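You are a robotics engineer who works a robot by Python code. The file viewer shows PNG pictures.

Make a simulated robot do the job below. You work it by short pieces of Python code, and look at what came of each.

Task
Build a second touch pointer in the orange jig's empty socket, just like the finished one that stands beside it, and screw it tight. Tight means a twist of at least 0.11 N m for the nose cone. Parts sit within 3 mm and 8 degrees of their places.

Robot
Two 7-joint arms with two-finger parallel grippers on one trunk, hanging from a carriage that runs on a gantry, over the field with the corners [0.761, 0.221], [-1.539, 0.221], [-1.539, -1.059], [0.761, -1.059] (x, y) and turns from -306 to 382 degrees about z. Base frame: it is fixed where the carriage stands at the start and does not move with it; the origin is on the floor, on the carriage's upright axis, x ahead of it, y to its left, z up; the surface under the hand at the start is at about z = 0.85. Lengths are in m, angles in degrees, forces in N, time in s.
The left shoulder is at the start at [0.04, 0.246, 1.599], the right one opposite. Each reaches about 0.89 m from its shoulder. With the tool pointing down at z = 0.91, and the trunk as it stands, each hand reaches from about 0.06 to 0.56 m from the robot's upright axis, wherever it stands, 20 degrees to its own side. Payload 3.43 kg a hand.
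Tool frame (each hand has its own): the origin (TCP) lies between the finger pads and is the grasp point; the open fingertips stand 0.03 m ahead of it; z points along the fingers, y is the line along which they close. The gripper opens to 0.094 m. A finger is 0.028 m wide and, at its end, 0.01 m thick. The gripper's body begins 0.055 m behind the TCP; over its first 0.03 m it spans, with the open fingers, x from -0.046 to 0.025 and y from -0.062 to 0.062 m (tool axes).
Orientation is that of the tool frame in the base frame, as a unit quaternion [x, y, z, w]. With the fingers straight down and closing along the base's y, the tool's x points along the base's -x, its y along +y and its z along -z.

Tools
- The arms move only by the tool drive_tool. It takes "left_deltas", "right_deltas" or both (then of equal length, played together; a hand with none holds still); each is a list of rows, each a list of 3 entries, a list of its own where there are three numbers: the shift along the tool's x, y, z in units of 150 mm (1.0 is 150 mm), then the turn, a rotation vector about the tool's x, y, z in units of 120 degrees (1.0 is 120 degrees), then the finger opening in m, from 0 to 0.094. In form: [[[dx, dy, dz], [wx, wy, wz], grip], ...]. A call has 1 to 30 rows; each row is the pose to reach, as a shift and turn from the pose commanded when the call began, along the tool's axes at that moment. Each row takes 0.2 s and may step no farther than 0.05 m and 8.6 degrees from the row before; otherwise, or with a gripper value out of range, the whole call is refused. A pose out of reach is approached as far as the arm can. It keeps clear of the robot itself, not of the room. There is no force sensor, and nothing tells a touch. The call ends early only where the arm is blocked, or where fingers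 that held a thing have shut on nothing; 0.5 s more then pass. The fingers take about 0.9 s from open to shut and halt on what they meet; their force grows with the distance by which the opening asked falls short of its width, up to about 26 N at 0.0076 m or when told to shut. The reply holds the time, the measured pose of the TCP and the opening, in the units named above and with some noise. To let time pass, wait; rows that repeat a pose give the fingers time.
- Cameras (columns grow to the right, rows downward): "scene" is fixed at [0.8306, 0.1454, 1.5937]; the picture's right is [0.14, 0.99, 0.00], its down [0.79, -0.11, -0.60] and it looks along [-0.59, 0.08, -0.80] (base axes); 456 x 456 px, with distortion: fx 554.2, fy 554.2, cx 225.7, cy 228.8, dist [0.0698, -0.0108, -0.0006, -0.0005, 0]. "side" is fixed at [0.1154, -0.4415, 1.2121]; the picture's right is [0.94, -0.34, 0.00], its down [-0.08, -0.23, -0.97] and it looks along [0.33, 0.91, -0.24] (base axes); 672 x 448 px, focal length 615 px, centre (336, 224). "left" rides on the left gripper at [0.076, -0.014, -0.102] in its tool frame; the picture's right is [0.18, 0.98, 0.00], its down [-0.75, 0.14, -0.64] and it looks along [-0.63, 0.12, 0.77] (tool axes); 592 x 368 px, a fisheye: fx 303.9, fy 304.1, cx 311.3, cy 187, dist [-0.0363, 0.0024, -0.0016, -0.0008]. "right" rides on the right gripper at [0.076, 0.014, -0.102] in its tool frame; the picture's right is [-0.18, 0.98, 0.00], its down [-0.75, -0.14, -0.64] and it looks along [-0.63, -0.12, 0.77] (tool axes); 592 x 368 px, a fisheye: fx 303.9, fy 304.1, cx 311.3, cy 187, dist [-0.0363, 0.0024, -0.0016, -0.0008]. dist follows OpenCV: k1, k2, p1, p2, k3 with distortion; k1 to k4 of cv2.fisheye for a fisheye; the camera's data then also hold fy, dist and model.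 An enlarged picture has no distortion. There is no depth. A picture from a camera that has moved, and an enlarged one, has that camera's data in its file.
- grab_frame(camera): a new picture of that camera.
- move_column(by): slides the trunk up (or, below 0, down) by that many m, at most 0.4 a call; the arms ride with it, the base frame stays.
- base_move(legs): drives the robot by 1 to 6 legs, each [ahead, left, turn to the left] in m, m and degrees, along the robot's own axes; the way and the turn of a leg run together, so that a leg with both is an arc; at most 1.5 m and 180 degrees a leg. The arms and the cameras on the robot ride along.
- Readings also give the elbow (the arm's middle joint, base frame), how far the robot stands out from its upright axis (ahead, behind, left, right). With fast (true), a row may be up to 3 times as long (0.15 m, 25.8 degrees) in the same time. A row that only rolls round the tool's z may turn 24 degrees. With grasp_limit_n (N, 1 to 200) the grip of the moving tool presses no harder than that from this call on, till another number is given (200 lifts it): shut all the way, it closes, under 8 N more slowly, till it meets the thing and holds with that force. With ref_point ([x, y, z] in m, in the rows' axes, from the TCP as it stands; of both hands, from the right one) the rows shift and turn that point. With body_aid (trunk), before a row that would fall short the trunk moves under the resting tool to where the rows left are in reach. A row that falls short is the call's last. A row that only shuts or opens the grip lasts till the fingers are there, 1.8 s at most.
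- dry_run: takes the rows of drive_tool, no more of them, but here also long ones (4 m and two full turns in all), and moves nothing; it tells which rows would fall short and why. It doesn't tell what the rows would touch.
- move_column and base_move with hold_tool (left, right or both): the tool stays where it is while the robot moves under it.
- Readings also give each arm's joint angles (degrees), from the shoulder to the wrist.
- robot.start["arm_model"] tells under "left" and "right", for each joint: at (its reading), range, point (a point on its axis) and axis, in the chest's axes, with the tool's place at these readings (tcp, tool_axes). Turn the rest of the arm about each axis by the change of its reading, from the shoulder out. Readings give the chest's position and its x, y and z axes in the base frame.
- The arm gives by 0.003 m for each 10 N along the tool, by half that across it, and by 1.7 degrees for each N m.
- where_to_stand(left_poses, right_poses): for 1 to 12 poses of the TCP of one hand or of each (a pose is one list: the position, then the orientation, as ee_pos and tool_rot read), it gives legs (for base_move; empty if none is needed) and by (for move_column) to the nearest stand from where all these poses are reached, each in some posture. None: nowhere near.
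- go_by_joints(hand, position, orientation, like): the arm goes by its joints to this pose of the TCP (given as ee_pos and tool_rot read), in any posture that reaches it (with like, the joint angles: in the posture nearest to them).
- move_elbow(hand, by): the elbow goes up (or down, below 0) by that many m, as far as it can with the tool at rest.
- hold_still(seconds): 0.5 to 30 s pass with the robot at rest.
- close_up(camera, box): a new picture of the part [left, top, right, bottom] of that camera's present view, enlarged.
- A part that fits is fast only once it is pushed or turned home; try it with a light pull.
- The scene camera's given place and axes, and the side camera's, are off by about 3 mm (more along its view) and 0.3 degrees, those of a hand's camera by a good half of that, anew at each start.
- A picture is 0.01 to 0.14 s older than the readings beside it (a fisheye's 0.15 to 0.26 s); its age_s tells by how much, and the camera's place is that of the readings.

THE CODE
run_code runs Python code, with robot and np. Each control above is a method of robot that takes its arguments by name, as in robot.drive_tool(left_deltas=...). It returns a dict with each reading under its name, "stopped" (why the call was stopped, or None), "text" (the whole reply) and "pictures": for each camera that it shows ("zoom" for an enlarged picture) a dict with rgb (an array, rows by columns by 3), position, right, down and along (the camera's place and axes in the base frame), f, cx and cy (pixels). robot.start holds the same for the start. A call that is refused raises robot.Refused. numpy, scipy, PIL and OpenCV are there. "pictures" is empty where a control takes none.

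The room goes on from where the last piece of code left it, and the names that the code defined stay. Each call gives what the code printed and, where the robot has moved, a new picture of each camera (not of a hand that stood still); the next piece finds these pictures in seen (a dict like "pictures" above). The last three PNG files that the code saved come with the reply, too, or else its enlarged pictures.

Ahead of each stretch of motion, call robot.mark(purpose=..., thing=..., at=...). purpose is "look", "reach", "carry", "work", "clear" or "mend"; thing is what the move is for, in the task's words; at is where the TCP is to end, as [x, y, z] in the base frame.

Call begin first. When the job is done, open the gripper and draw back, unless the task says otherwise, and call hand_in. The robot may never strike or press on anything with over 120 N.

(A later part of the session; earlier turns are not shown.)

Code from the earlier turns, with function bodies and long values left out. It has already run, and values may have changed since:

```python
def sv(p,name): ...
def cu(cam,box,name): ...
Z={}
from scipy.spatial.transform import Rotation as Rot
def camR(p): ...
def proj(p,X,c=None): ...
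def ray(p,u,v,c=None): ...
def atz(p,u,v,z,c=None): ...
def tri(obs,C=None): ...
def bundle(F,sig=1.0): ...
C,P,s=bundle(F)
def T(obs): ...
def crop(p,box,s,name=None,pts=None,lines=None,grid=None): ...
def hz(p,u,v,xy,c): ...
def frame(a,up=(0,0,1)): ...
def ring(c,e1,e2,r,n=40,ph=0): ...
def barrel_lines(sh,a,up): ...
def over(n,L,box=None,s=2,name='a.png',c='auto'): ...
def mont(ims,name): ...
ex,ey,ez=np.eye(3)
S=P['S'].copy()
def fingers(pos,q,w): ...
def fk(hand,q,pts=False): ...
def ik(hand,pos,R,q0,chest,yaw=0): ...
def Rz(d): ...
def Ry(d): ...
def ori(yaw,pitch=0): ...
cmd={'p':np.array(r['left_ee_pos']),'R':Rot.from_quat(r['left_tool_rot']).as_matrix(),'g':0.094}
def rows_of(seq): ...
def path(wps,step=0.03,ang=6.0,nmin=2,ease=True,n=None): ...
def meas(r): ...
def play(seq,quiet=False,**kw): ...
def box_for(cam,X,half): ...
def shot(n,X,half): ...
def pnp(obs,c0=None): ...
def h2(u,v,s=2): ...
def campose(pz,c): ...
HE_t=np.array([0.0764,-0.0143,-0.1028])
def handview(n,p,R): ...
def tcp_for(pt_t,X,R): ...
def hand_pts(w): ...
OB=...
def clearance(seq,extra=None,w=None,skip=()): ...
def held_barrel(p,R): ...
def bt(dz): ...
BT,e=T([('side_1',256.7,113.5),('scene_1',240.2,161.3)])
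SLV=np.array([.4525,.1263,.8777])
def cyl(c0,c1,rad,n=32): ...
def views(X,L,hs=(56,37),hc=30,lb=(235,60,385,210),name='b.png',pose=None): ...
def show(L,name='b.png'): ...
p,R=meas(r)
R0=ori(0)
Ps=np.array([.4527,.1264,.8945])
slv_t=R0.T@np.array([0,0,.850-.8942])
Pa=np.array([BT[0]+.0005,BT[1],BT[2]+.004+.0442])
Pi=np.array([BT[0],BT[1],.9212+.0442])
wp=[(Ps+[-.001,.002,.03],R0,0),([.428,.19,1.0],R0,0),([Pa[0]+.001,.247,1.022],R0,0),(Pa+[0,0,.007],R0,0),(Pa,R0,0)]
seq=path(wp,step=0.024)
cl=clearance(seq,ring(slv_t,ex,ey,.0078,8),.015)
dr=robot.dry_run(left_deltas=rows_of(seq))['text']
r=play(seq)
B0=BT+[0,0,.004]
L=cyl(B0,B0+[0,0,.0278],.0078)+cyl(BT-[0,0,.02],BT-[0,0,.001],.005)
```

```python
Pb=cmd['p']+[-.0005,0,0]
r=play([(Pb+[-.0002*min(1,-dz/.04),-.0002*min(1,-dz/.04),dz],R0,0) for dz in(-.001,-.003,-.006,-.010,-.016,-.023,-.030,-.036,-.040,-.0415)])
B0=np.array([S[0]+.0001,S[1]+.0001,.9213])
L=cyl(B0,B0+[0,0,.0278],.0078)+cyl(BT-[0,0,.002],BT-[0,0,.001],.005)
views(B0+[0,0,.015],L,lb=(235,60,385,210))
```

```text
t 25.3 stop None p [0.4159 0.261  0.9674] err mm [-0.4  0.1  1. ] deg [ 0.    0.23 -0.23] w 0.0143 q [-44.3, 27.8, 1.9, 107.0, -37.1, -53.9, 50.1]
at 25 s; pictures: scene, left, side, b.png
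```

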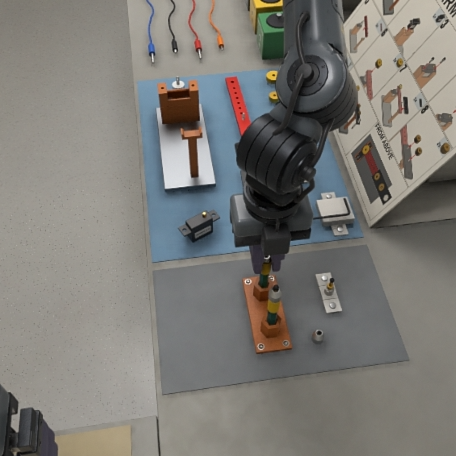

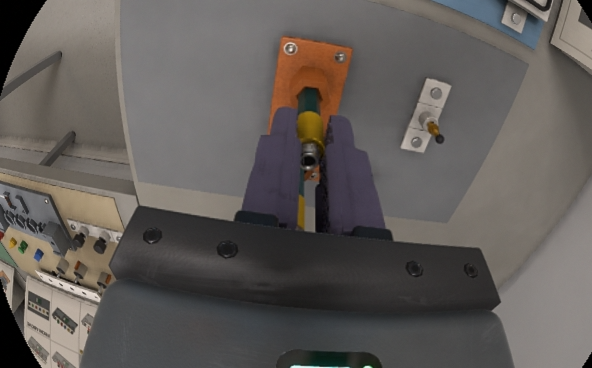

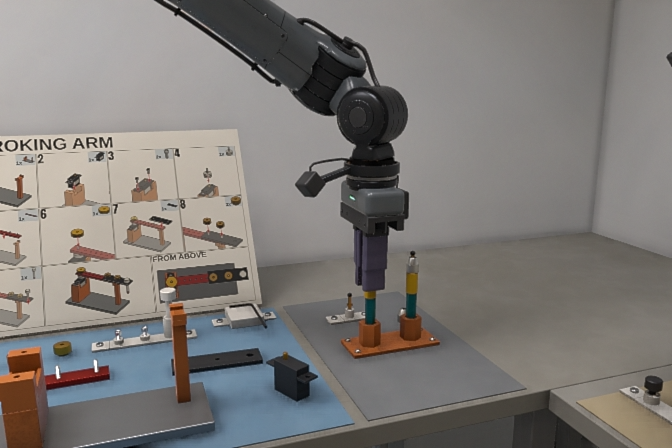

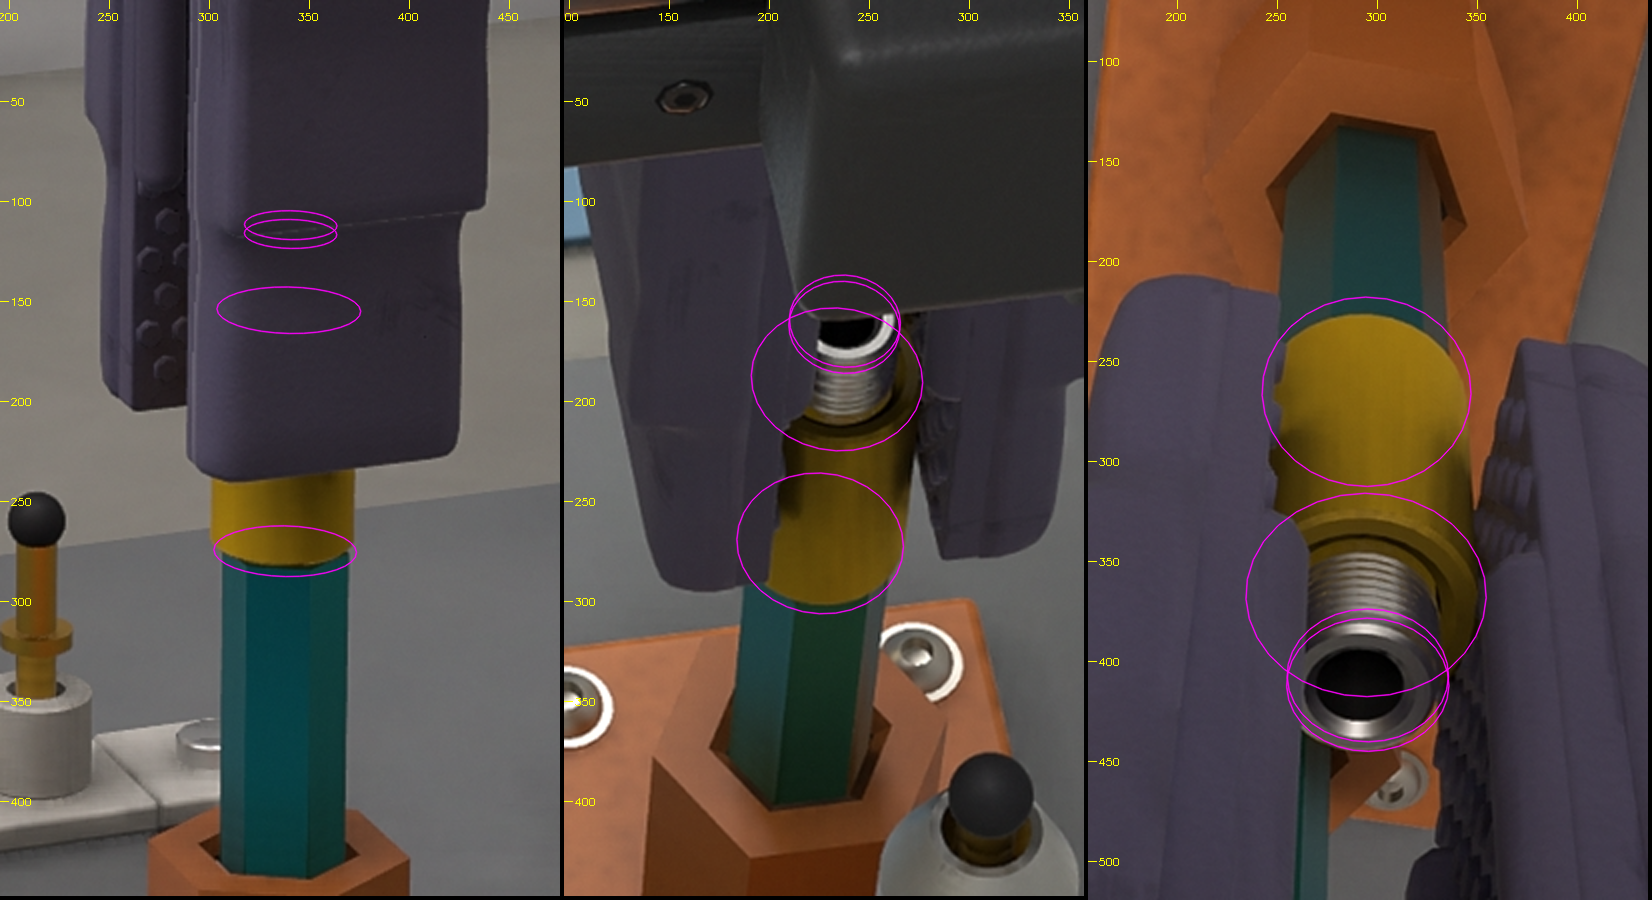

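```python
Pb=cmd['p']+[.0002,0,0]
robot.mark(purpose='work',thing='yellow sleeve, pressed home on the barrel',at=(Pb+[0,0,-.003]).tolist())
r=play([(Pb+[0,0,-.0018],R0,0),(Pb+[0,0,-.003],R0,0)])
robot.mark(purpose='clear',thing='yellow sleeve',at=(Pb+[0,0,-.003]).tolist())
r=play([(Pb+[0,0,-.003],R0,.03)])
BN=P['BN'].copy()
Pt=np.array([BN[0]+.0005,BN[1],.908])
wp=[([Pb[0],Pb[1]+.001,.998],R0,.03),([Pb[0]+.003,.29,1.008],R0,.028),([Pt[0]-.001,.348,.975],R0,.024),(Pt+[0,0,.033],R0,.022),(Pt+[0,0,.012],R0,.022)]
seq=path(wp,step=0.022)
cl=clearance(seq); dr=robot.dry_run(left_deltas=rows_of(seq+[(Pt,R0,.022)]))['text']; print(len(seq),cl,dr,[clearance([s])['barrel'] for s in seq])
assert 'every row' in dr and cl['finished']>10 and cl['barrel']>6
robot.mark(purpose='reach',thing='brass tip with the black ball',at=Pt.tolist())
r=play(seq)
def tip_lines(b,a=ez):
    a=np.array(a)/np.linalg.norm(a)
    return cyl(b-a*.0169,b-a*.0144,.0045)+[ring(b,ex,ey,.0003,6)]+cyl(b-a*.033,b-a*.0169,.0025)
L=tip_lines(BN)+fingers(cmd['p'],Rot.from_matrix(R0).as_quat(),r['left_width'])
views(BN,L,lb=(235,60,385,210))
Z['side_2']=cu('side',[345,245,457,320],'a.png')
```

```text
t 25.9 stop None p [0.416  0.2612 0.9672] err mm [-0.5  0.3  3.8] deg [ 0.    0.11 -0.23] w 0.0143 q [-44.2, 27.8, 1.8, 106.8, -36.9, -53.7, 49.9]
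t 26.7 stop None p [0.4139 0.2589 0.9642] err mm [-2.6 -2.   0.8] deg [ 0.    0.11 -0.23] w 0.0304 q [-44.1, 27.8, 1.4, 106.5, -36.3, -53.5, 49.5]
12 {'finished': 23.9, 'socket': 51.9, 'sleeve': 120.0, 'servo': 105.4, 'tip': 4.0, 'cone': 53.9, 'barrel': 7.8, 'table': 40.0} every row is in reach [7.9, 7.8, 10.5, 16.7, 19.2, 30.3, 46.5, 52.2, 57.0, 43.9, 37.0, 35.2]
t 29.5 stop None p [0.4253 0.3621 0.9213] err mm [-1.6  0.7  1.3] deg [ 0.   -0.11 -0.34] w 0.0236 q [-37.7, 31.2, 7.5, 88.5, -40.5, -41.4, 43.1]
at 29 s; pictures: scene, left, side, b.png, a.png
```

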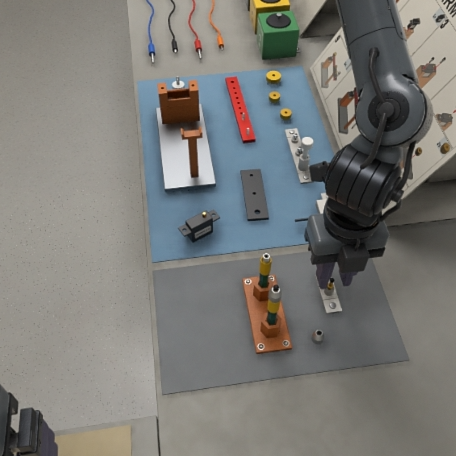

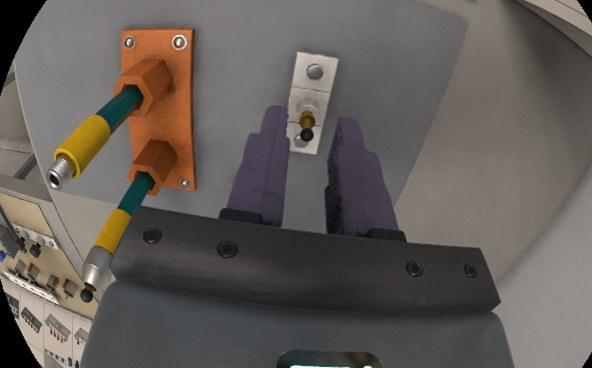

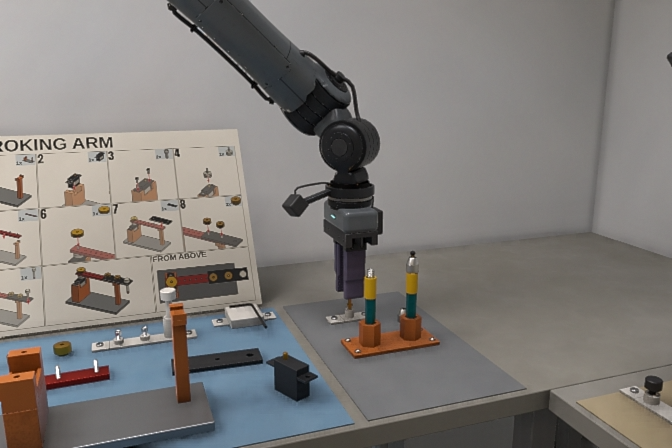

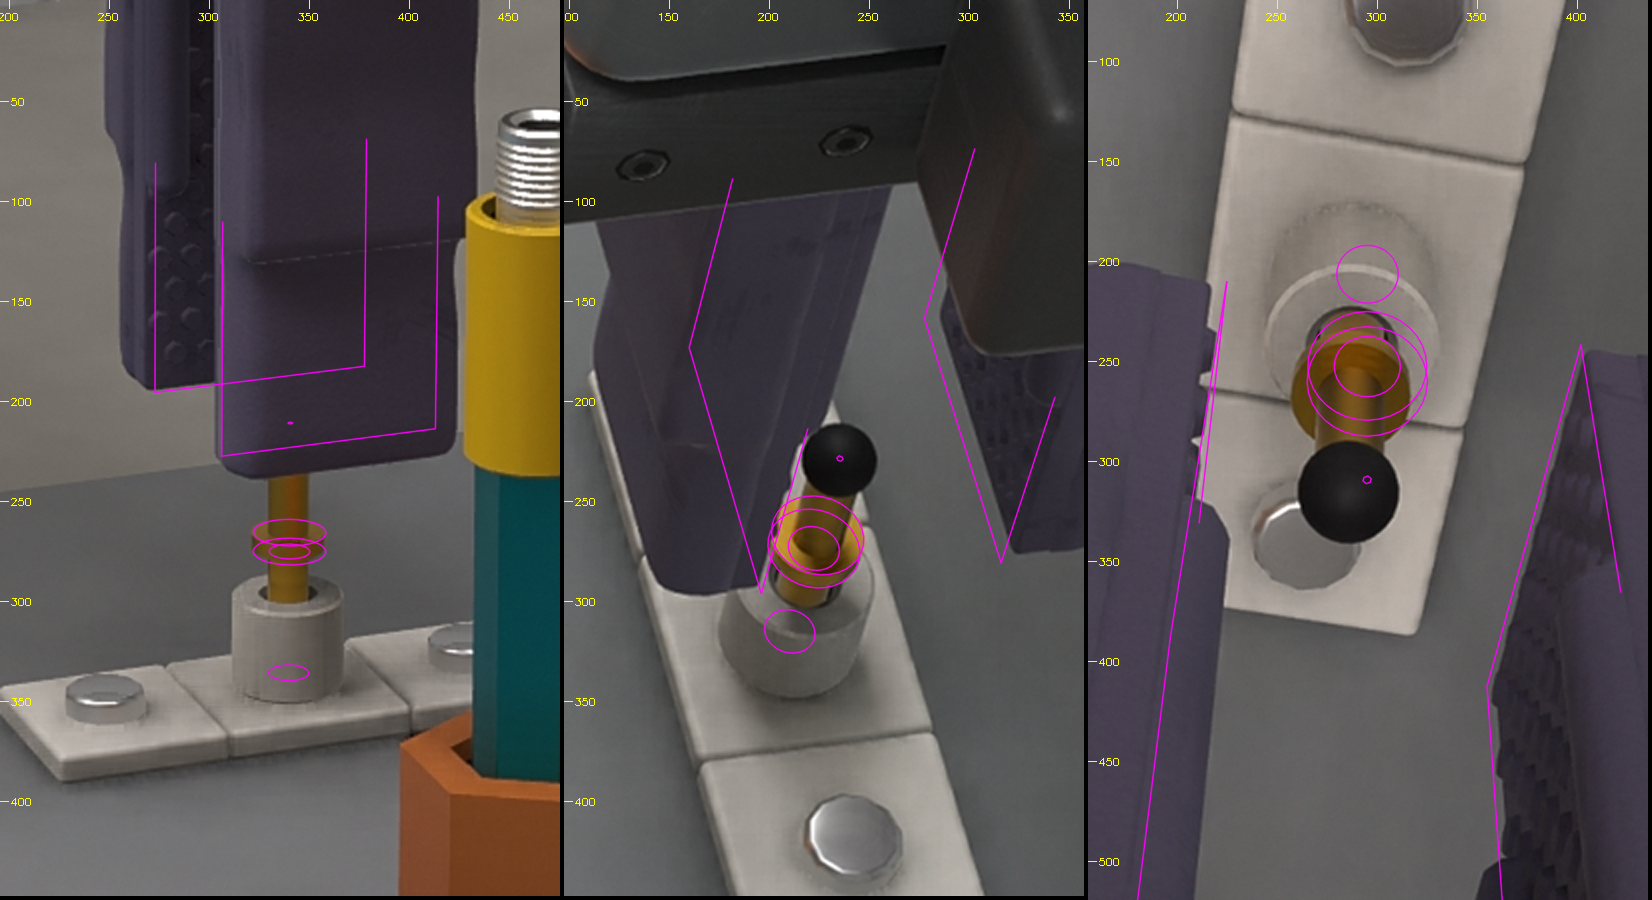

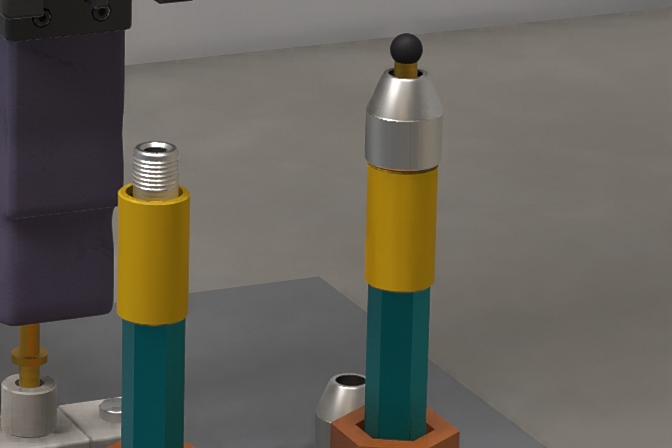

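```python
B0=np.array([S[0]+.0001,S[1]+.0001,.9213]); B1=np.array([.4764,.2611,.9213])
L=cyl(B0,B0+[0,0,.0278],.0078)+cyl(BT-[0,0,.001],BT,.004)+cyl(B1,B1+[0,0,.0278],.0078)
shot('scene_2',BT-[0,0,.015],25)
mont([over('side_2',L,(100,120,460,340),3,None),over('scene_2',L,(150,100,320,340),3,None)],'a.png')
```

```text
at 29 s; pictures: a.png
```

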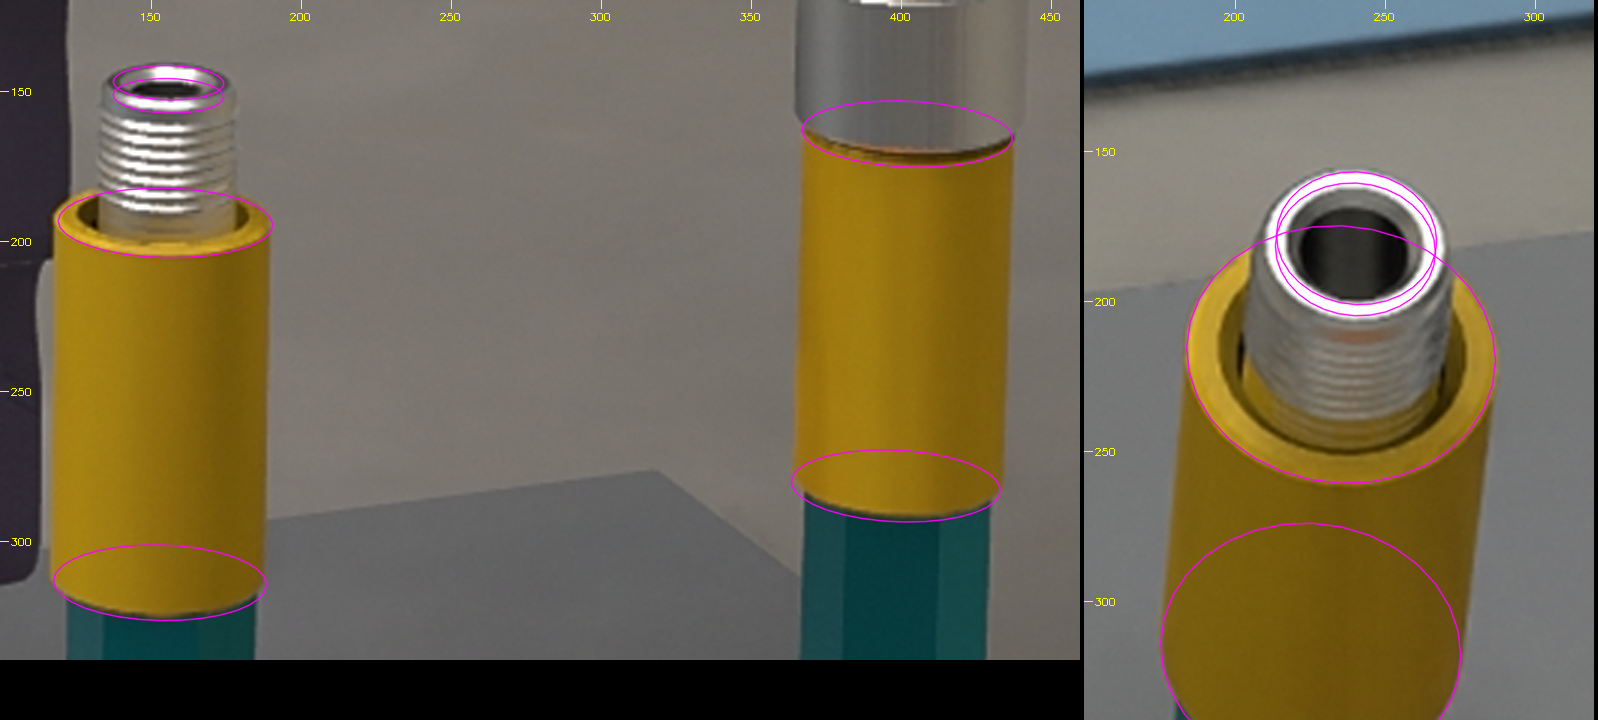

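```python
Pt=np.array([.4270,.3607,.908])
r=play(path([(Pt,R0,.022)],n=3)+[(Pt,R0,0.)])
Z['left_2']=cu('left',[260,85,360,185],'a.png')
assert 0.003<r['left_width']<0.0095
Pa=np.array([BT[0]+.0005,BT[1],1.020]); Pi=np.array([BT[0],BT[1],.996])
wp=[(Pt+[0,0,.02],R0,0),(Pt+[0,-.002,.04],R0,0),([.422,.33,1.005],R0,0),([Pa[0],.275,1.034],R0,0),(Pa+[0,0,.007],R0,0),(Pa,R0,0)]
seq=path(wp,step=0.019)
cl=clearance(seq,np.array([[0,0,.056]]),.007); dr=robot.dry_run(left_deltas=rows_of(seq))['text']; print(len(seq),cl,dr,[s[0].round(4).tolist() for s in seq[:4]])
assert 'every row' in dr and cl['finished']>10
robot.mark(purpose='carry',thing='brass tip, into the barrel\'s bore',at=Pi.tolist())
r=play(seq)
b=np.array([BT[0],BT[1],Pa[2]-.0196])
L=tip_lines(b)+cyl(BT-[0,0,.001],BT,.004)
views(b-[0,0,.025],L,hs=(42,28),hc=24,lb=(250,60,370,180))
```

```text
t 31.0 stop None p [0.4254 0.3605 0.9084] err mm [-1.6 -0.2  0.4] deg [ 0.   -0.11 -0.34] w 0.0055 q [-36.3, 30.8, 6.0, 85.8, -38.5, -40.5, 41.4]
13 {'finished': 23.2, 'socket': 66.9, 'sleeve': 156.9, 'servo': 136.2, 'tip': 0.0, 'cone': 53.1, 'barrel': 4.5, 'table': 5.2} every row is in reach [[0.427, 0.3607, 0.9112], [0.427, 0.3607, 0.9206], [0.427, 0.3602, 0.9365], [0.4269, 0.3573, 0.955]]
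t 34.1 stop None p [0.4154 0.2619 1.0203] err mm [-1.6  0.8  0.3] deg [-0.11 -0.11 -0.34] w 0.0054 q [-47.8, 27.1, 9.5, 116.9, -51.4, -57.1, 60.5]
at 34 s; pictures: scene, left, side, a.png, b.png
```

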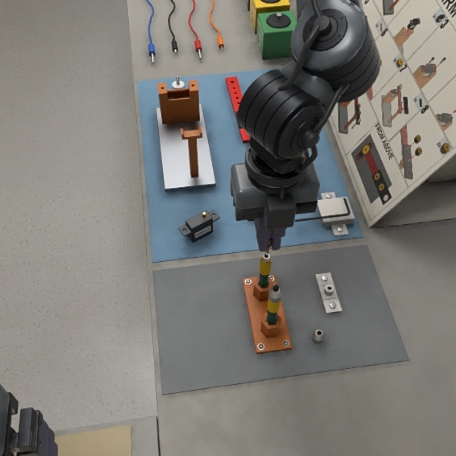

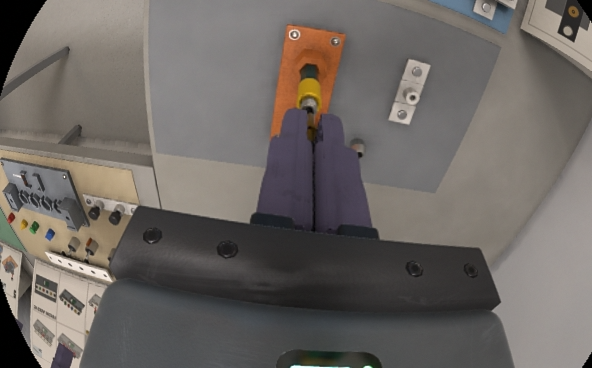

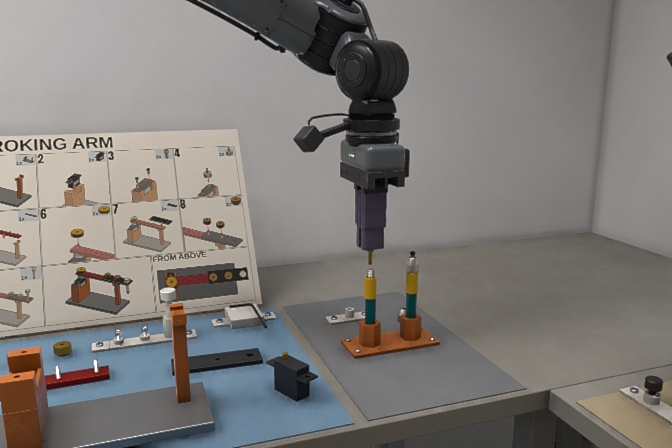

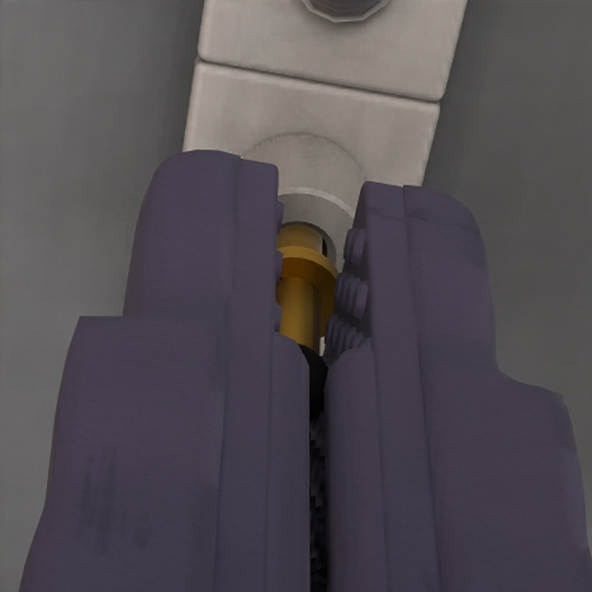

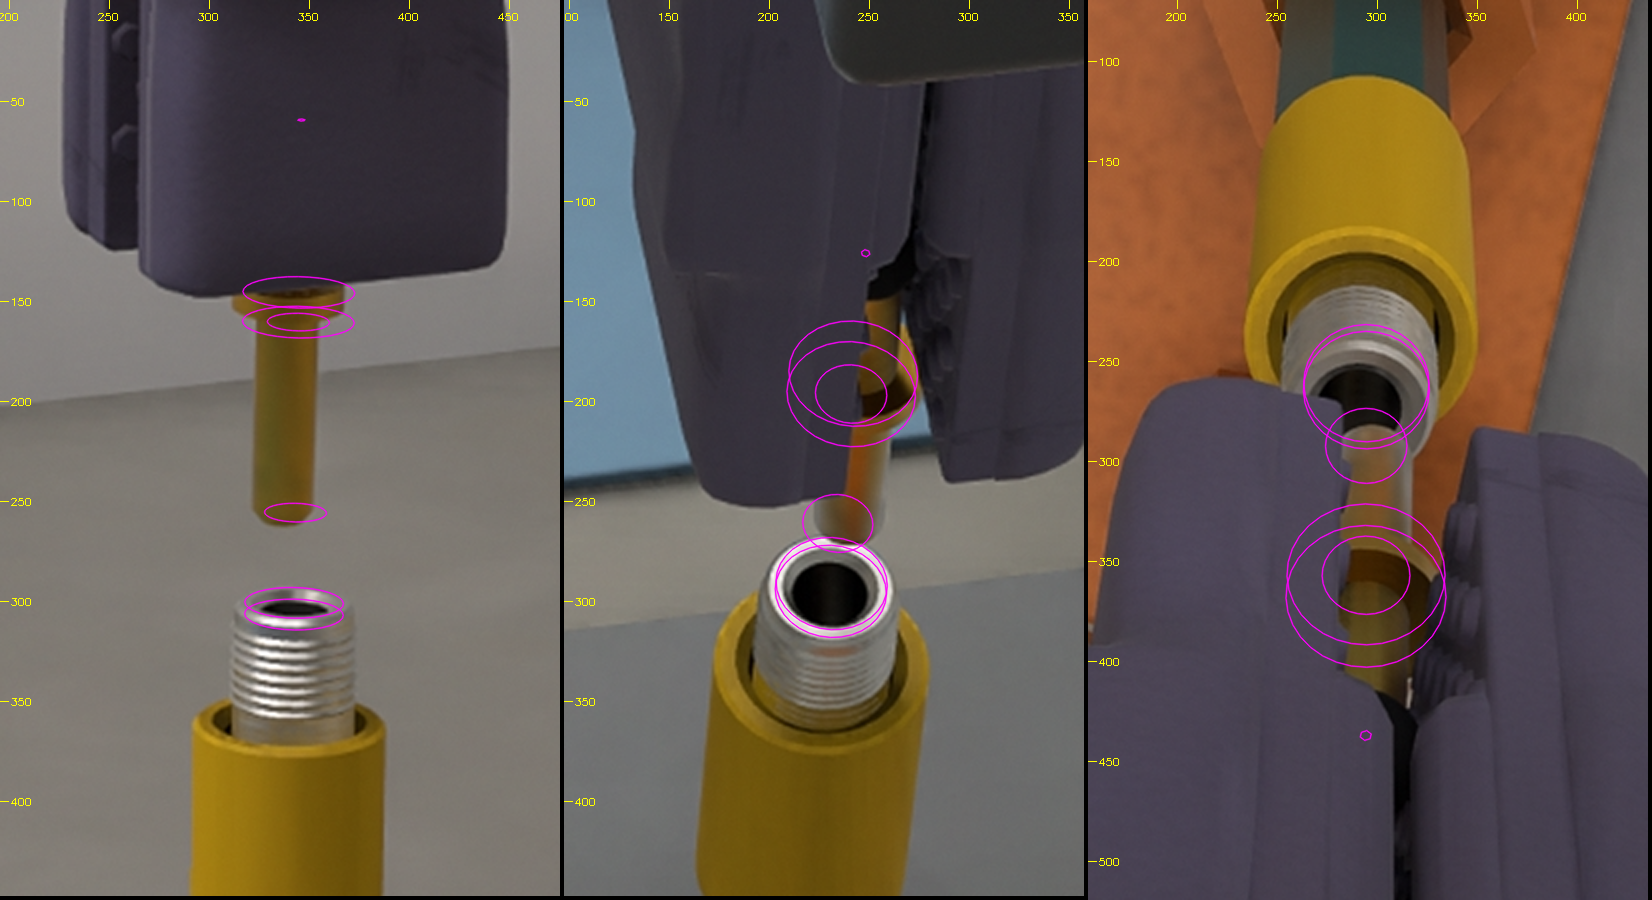

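```python
E,e=T([('side_1',337.3,258.5),('scene_1',240.0,260.5)]); print(E,e,(E-BT)*1000)
BT2,e=T([('side_1',342.4,300.0),('scene_1',230.8,290.7)]); print(BT2,e,(E-BT2)*1000)
b=E+[0,0,.0345]
show(tip_lines(b)+cyl(BT2-[0,0,.001],BT2,.004))
```

```text
[0.4159 0.2621 0.9667] [[0.3, 0.2], [0.2, -0.4]] [-0.5566  0.9879  6.9352]
[0.4164 0.261  0.9599] [[0.2, 0.1], [0.1, -0.2]] [-0.5254  1.0547  6.7807]
at 34 s; pictures: b.png
```

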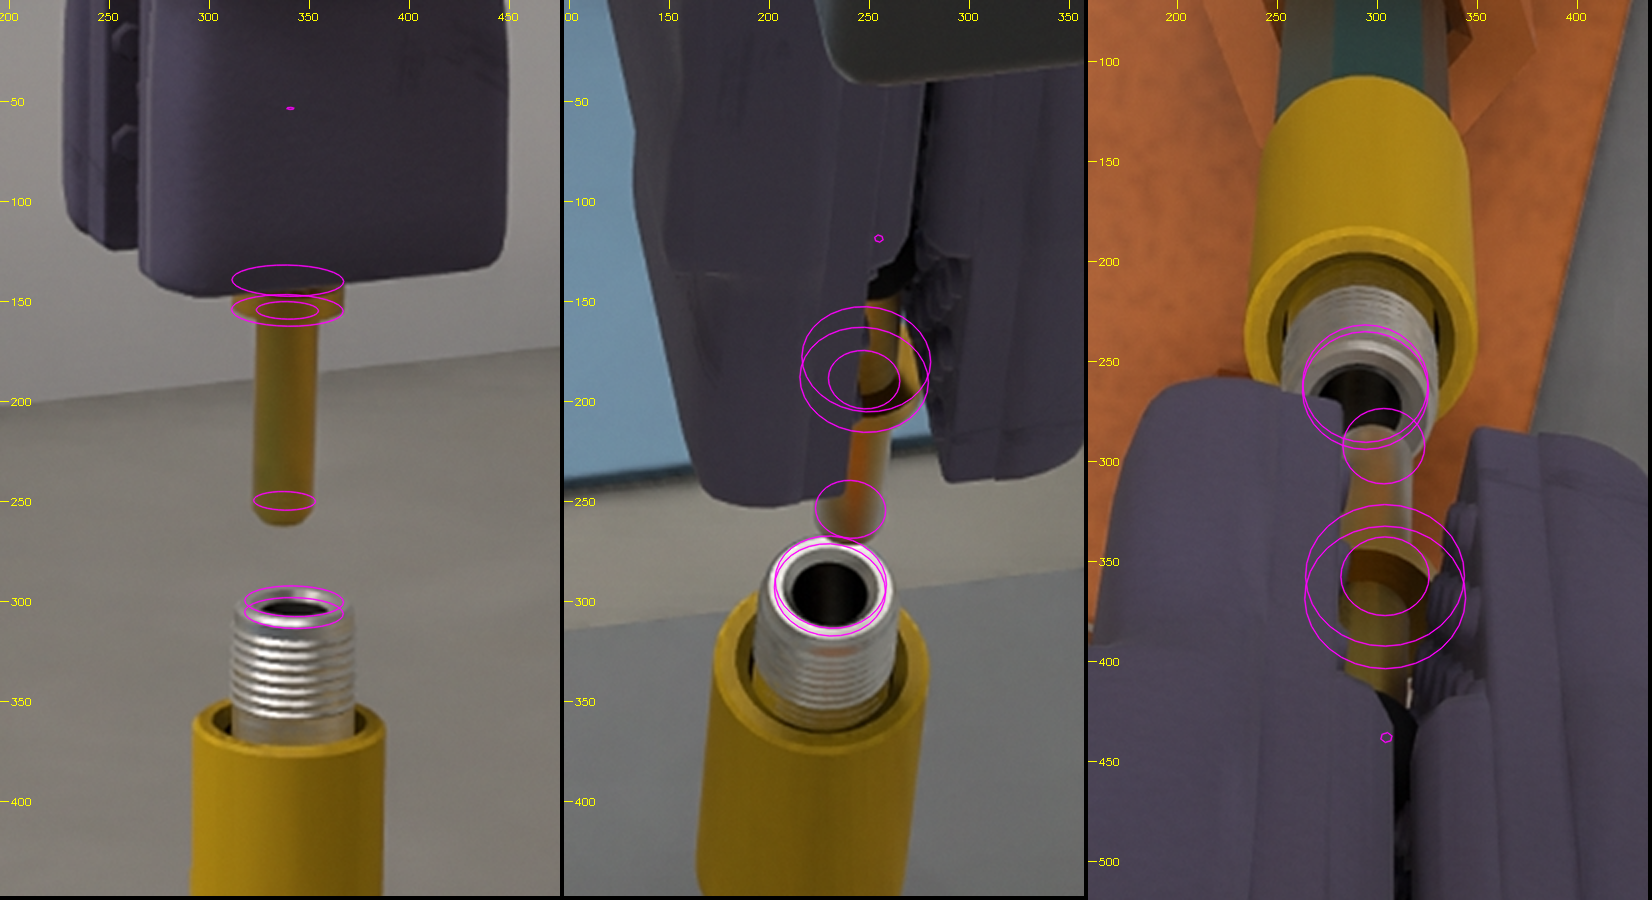

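```python
Pb=cmd['p']+[.0005,-.0010,0]
r=play([(Pb+[0,0,dz],R0,0) for dz in(-.002,-.0045,-.0062)])
b=np.array([BT[0],BT[1],E[2]+.0345-.0062])
L=tip_lines(b)
views(BT+[0,0,.008],L,hs=(42,28),hc=24,lb=(250,60,370,180))
```

```text
t 35.0 stop None p [0.4166 0.2606 1.0158] err mm [-0.9  0.5  2. ] deg [-0.11 -0.11 -0.34] w 0.0054 q [-47.4, 27.1, 8.6, 115.8, -49.7, -57.0, 59.2]
at 35 s; pictures: scene, left, side, b.png
```

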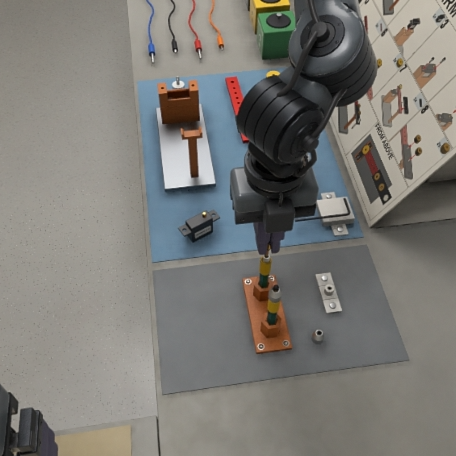

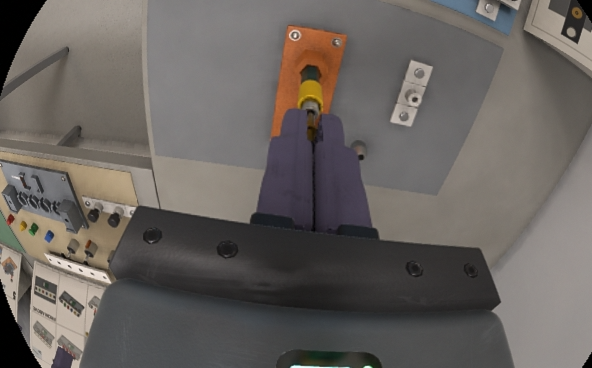

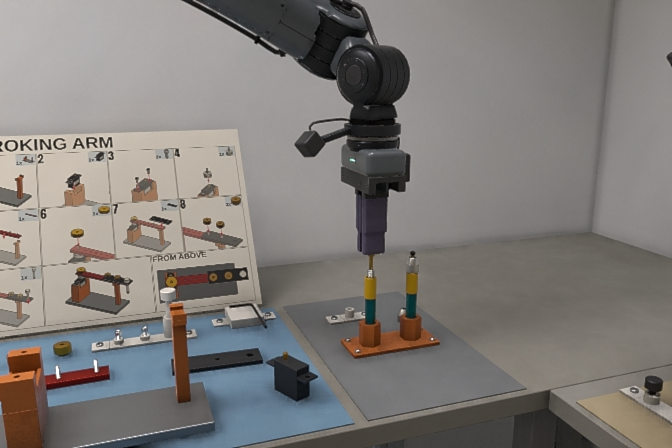

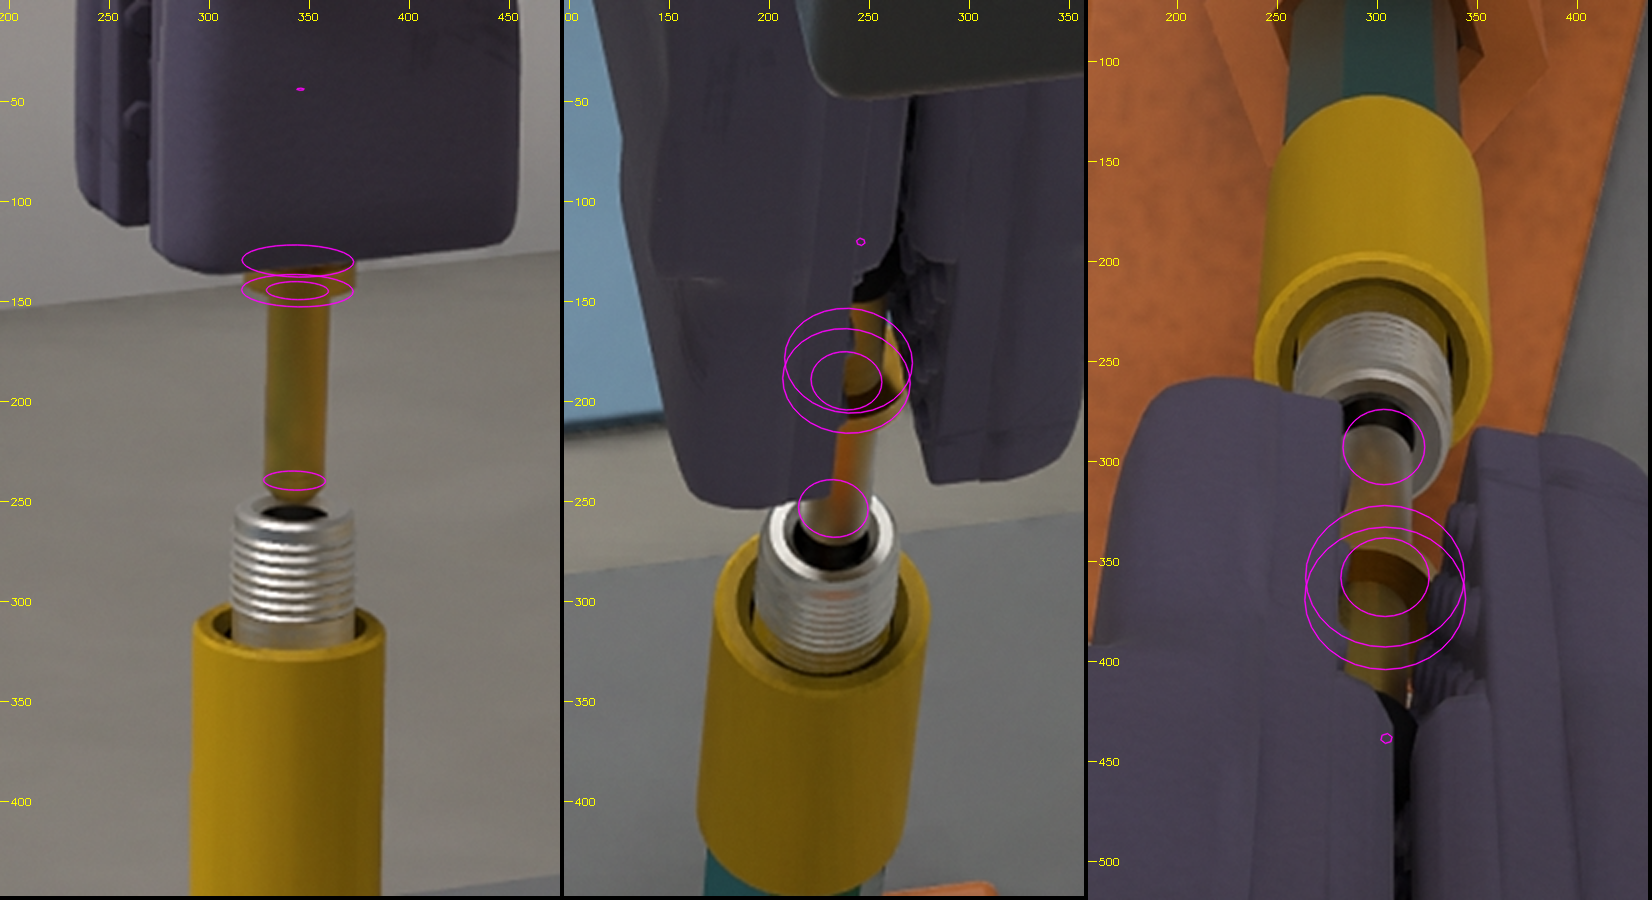

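```python
r=play([(Pb+[-.0001,-.0001,dz],R0,0) for dz in(-.008,-.011,-.015,-.019,-.0225,-.0248,-.026)])
b=np.array([BT[0],BT[1],P['BF'][2]])
L=tip_lines(b)
views(BT+[0,0,.004],L,hs=(42,28),hc=24,lb=(250,60,370,180))
```

```text
t 36.7 stop None p [0.4162 0.2606 0.996 ] err mm [-1.2  0.6  2. ] deg [ 0.   -0.11 -0.23] w 0.0055 q [-46.4, 27.5, 5.8, 112.4, -43.9, -55.8, 55.0]
at 37 s; pictures: scene, left, side, b.png
```

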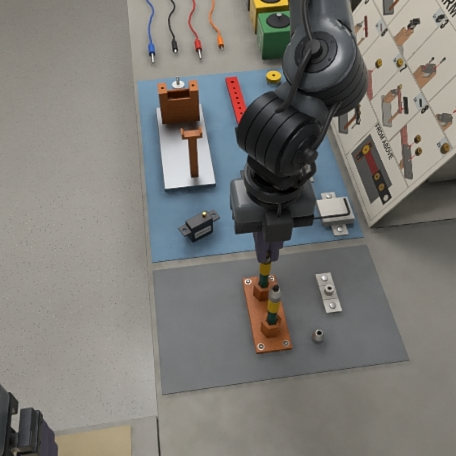

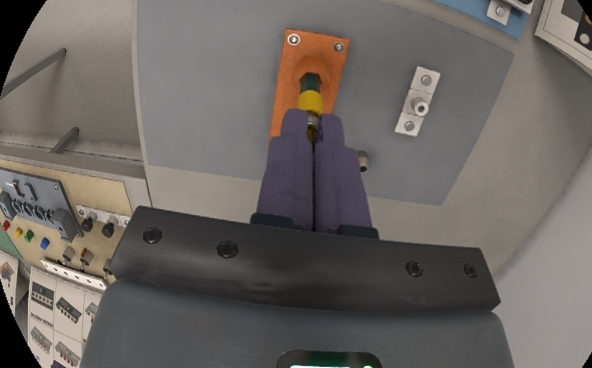

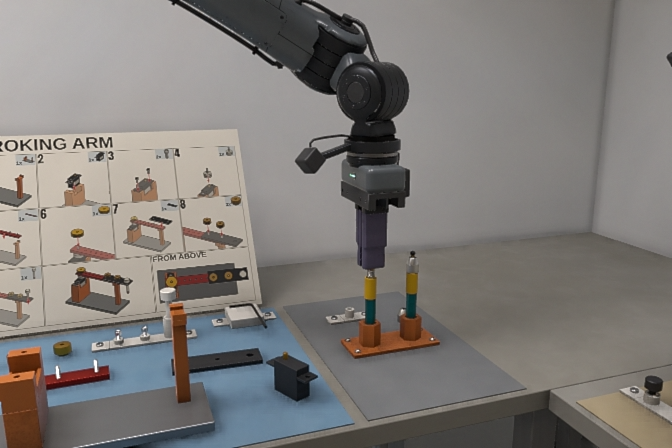

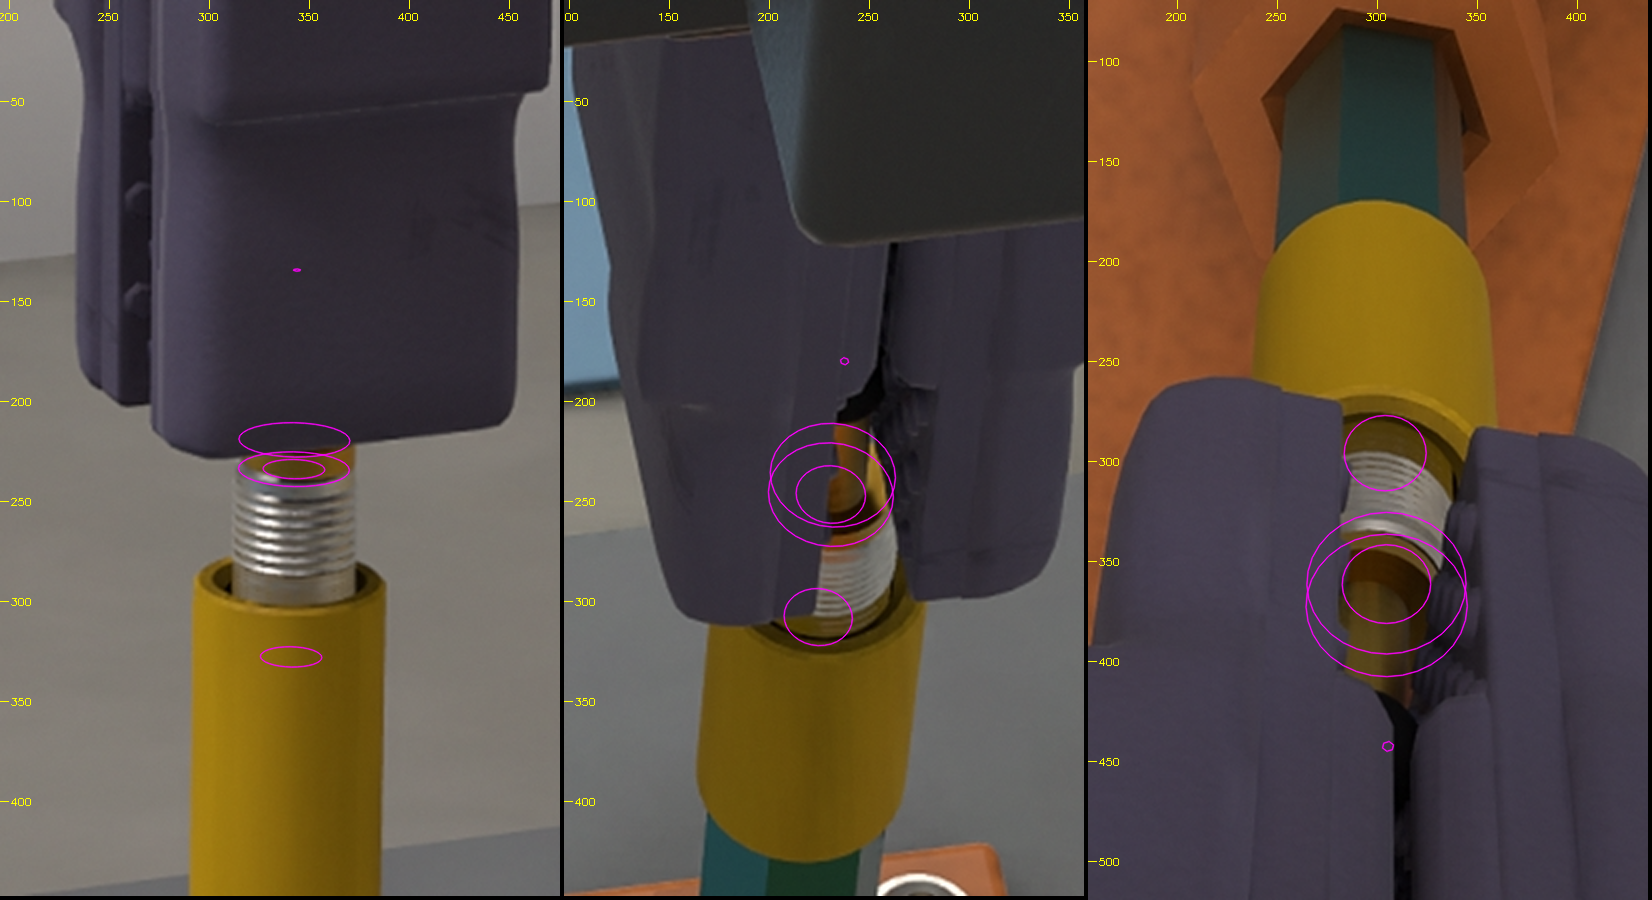

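```python
def hand_pts(w):
    L=[]
    for x in(-.014,0,.014):
        for z in np.linspace(-.055,.03,18):
            for s in(-1,1):
                for t in(0,.01 if z>0.003 else .02): L.append([x,s*(w/2+t),z])
    for z in(-.055,-.085,-.12):
        for x in np.linspace(-.025,.025,6):
            for y in np.linspace(-.058,.058,13): L.append([x,y,z])
        for y in np.linspace(-.022,.022,5): L.append([-.046,y,z])
    for d in np.array(np.meshgrid([-.015,0,.02,.04],[-.02,0,.02],[-.04,.014])).reshape(3,-1).T: L.append(HE_t+d)
    return np.array(L)
OB['barrel']=(BT[0],BT[1],.004,.980); OB['barrel2']=(BT[0],BT[1],.008,.950); OB['finished']=(.4765,.2612,.0086,.980); OB['socket2']=(.4765,.2612,.0146,.8865); OB['tip']=(.4264,.3614,.007,.866); OB.pop('sleeve',None)
shot('scene_3',P['CT']-[0,0,.01],20); shot('side_3',P['CT']-[0,0,.01],(30,20))
CT=P['CT'].copy()
def cone_lines(b,a=ez):
    return cyl(b,b+a*.010,.0085)+cyl(b+a*.0199,b+a*.020,.0047)[1:]+cyl(b+a*.0199,b+a*.020,.0038)[1:]
L=cone_lines(CT-[0,0,.02])
mont([over('side_3',L,(220,100,450,350),2,None),over('scene_3',L,(110,100,350,350),2,None)],'a.png')
YC=100; Rc_=ori(YC)
Pc=np.array([CT[0]+.0008,CT[1]-.0005,.8818])
p=cmd['p']; g0=cmd['g']; cmd['g']=.024
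wp=[(p+[0,0,.026],ori(4),.024),([.452,.302,1.028],ori(48),.032),([Pc[0]-.003,Pc[1]+.002,.985],ori(92),.034),(Pc+[0,0,.06],Rc_,.034),(Pc+[0,0,.012],Rc_,.034)]
seq=path(wp,step=0.024,ang=7); cmd['g']=g0
print(len(seq),clearance(seq+[(Pc,Rc_,.034)]),[clearance([s])['finished'] for s in seq+[(Pc,Rc_,.034)]])
print(max(np.degrees(Rot.from_matrix(a[1].T@b[1]).magnitude()) for a,b in zip(seq[:-1],seq[1:])))
print(robot.dry_run(left_deltas=rows_of(seq+[(Pc,Rc_,.034),(Pc+[0,0,.1],Rc_,.034),(np.array([.44,.31,1.025]),Rc_,.034),(np.array([BT[0],BT[1],1.025]),Rc_,.034),(np.array([BT[0],BT[1],.985]),Rc_,.034)]))['text'])
```

```text
23 {'finished': 18.8, 'socket': 51.4, 'servo': 119.6, 'tip': 39.8, 'cone': 7.8, 'barrel': 6.9, 'barrel2': 16.9, 'socket2': 31.5, 'table': 1.8} [37.9, 38.1, 38.4, 38.2, 35.4, 29.2, 22.2, 19.9, 21.7, 21.3, 20.2, 22.7, 30.5, 38.7, 44.3, 44.1, 41.9, 37.0, 27.0, 26.6, 22.0, 19.4, 18.9, 18.8]
7.6616751368222955
every row is in reach
at 37 s; pictures: scene, side, a.png
```

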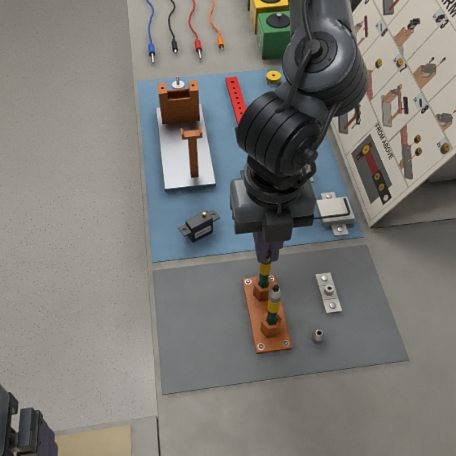

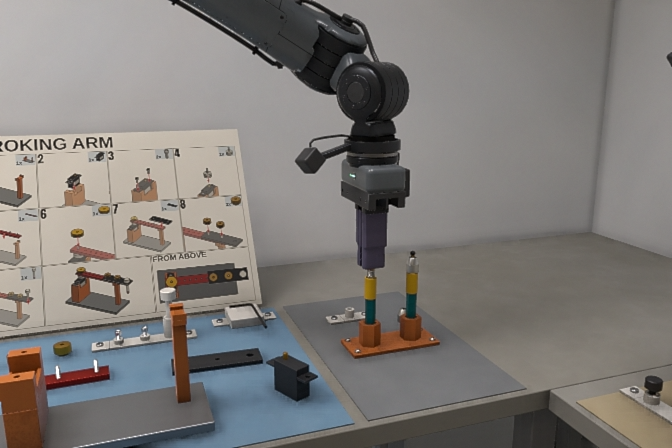

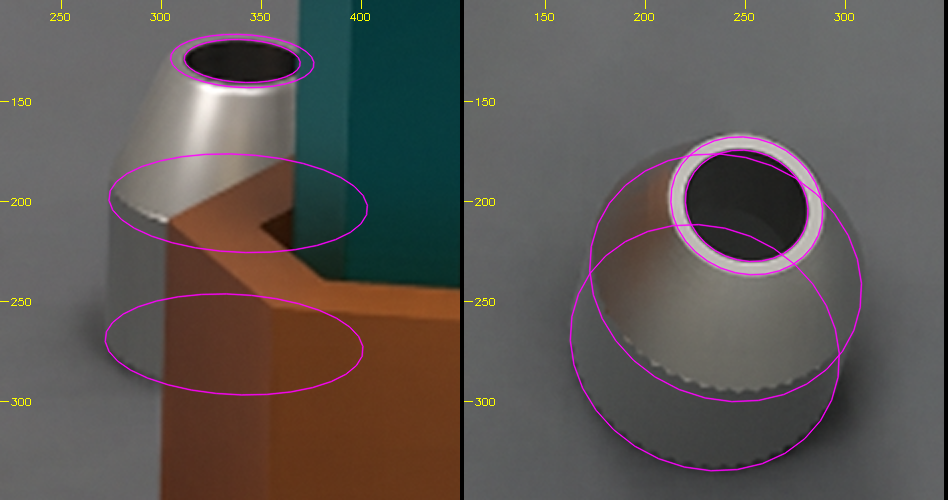

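```python
def cone_lines(b,a=ez):
    return cyl(b,b+a*.011,.0085)+cyl(b+a*.0199,b+a*.020,.0049)[1:]+cyl(b+a*.0199,b+a*.020,.0038)[1:]
robot.mark(purpose='clear',thing='brass tip',at=cmd['p'].tolist())
r=play([(cmd['p'],R0,.024)])
robot.mark(purpose='reach',thing='nose cone',at=Pc.tolist())
r=play(seq)
L=cone_lines(CT-[0,0,.02])+fingers(cmd['p'],Rot.from_matrix(Rc_).as_quat(),r['left_width'])
views(CT,L,lb=(215,40,405,230))
Z['left_2']=cu('left',[330,0,500,130],'a.png'); handview('left_2',cmd['p'],cmd['R'])
over('left_1',L,None,2,'c.png',c=None);
```

```text
t 37.4 stop None p [0.4158 0.2596 0.9939] err mm [-1.6 -0.4 -0.1] deg [ 0.   -0.11 -0.23] w 0.0245 q [-46.4, 27.5, 5.5, 112.3, -43.5, -55.8, 54.7]
t 42.3 stop None p [0.4973 0.3266 0.8959] err mm [-1.3  0.6  2.1] deg [ 0.16  0.01 -0.02] w 0.0336 q [-24.2, 12.2, 17.6, 81.1, -33.1, -56.1, 116.6]
at 42 s; pictures: scene, left, side, b.png, a.png, c.png
```

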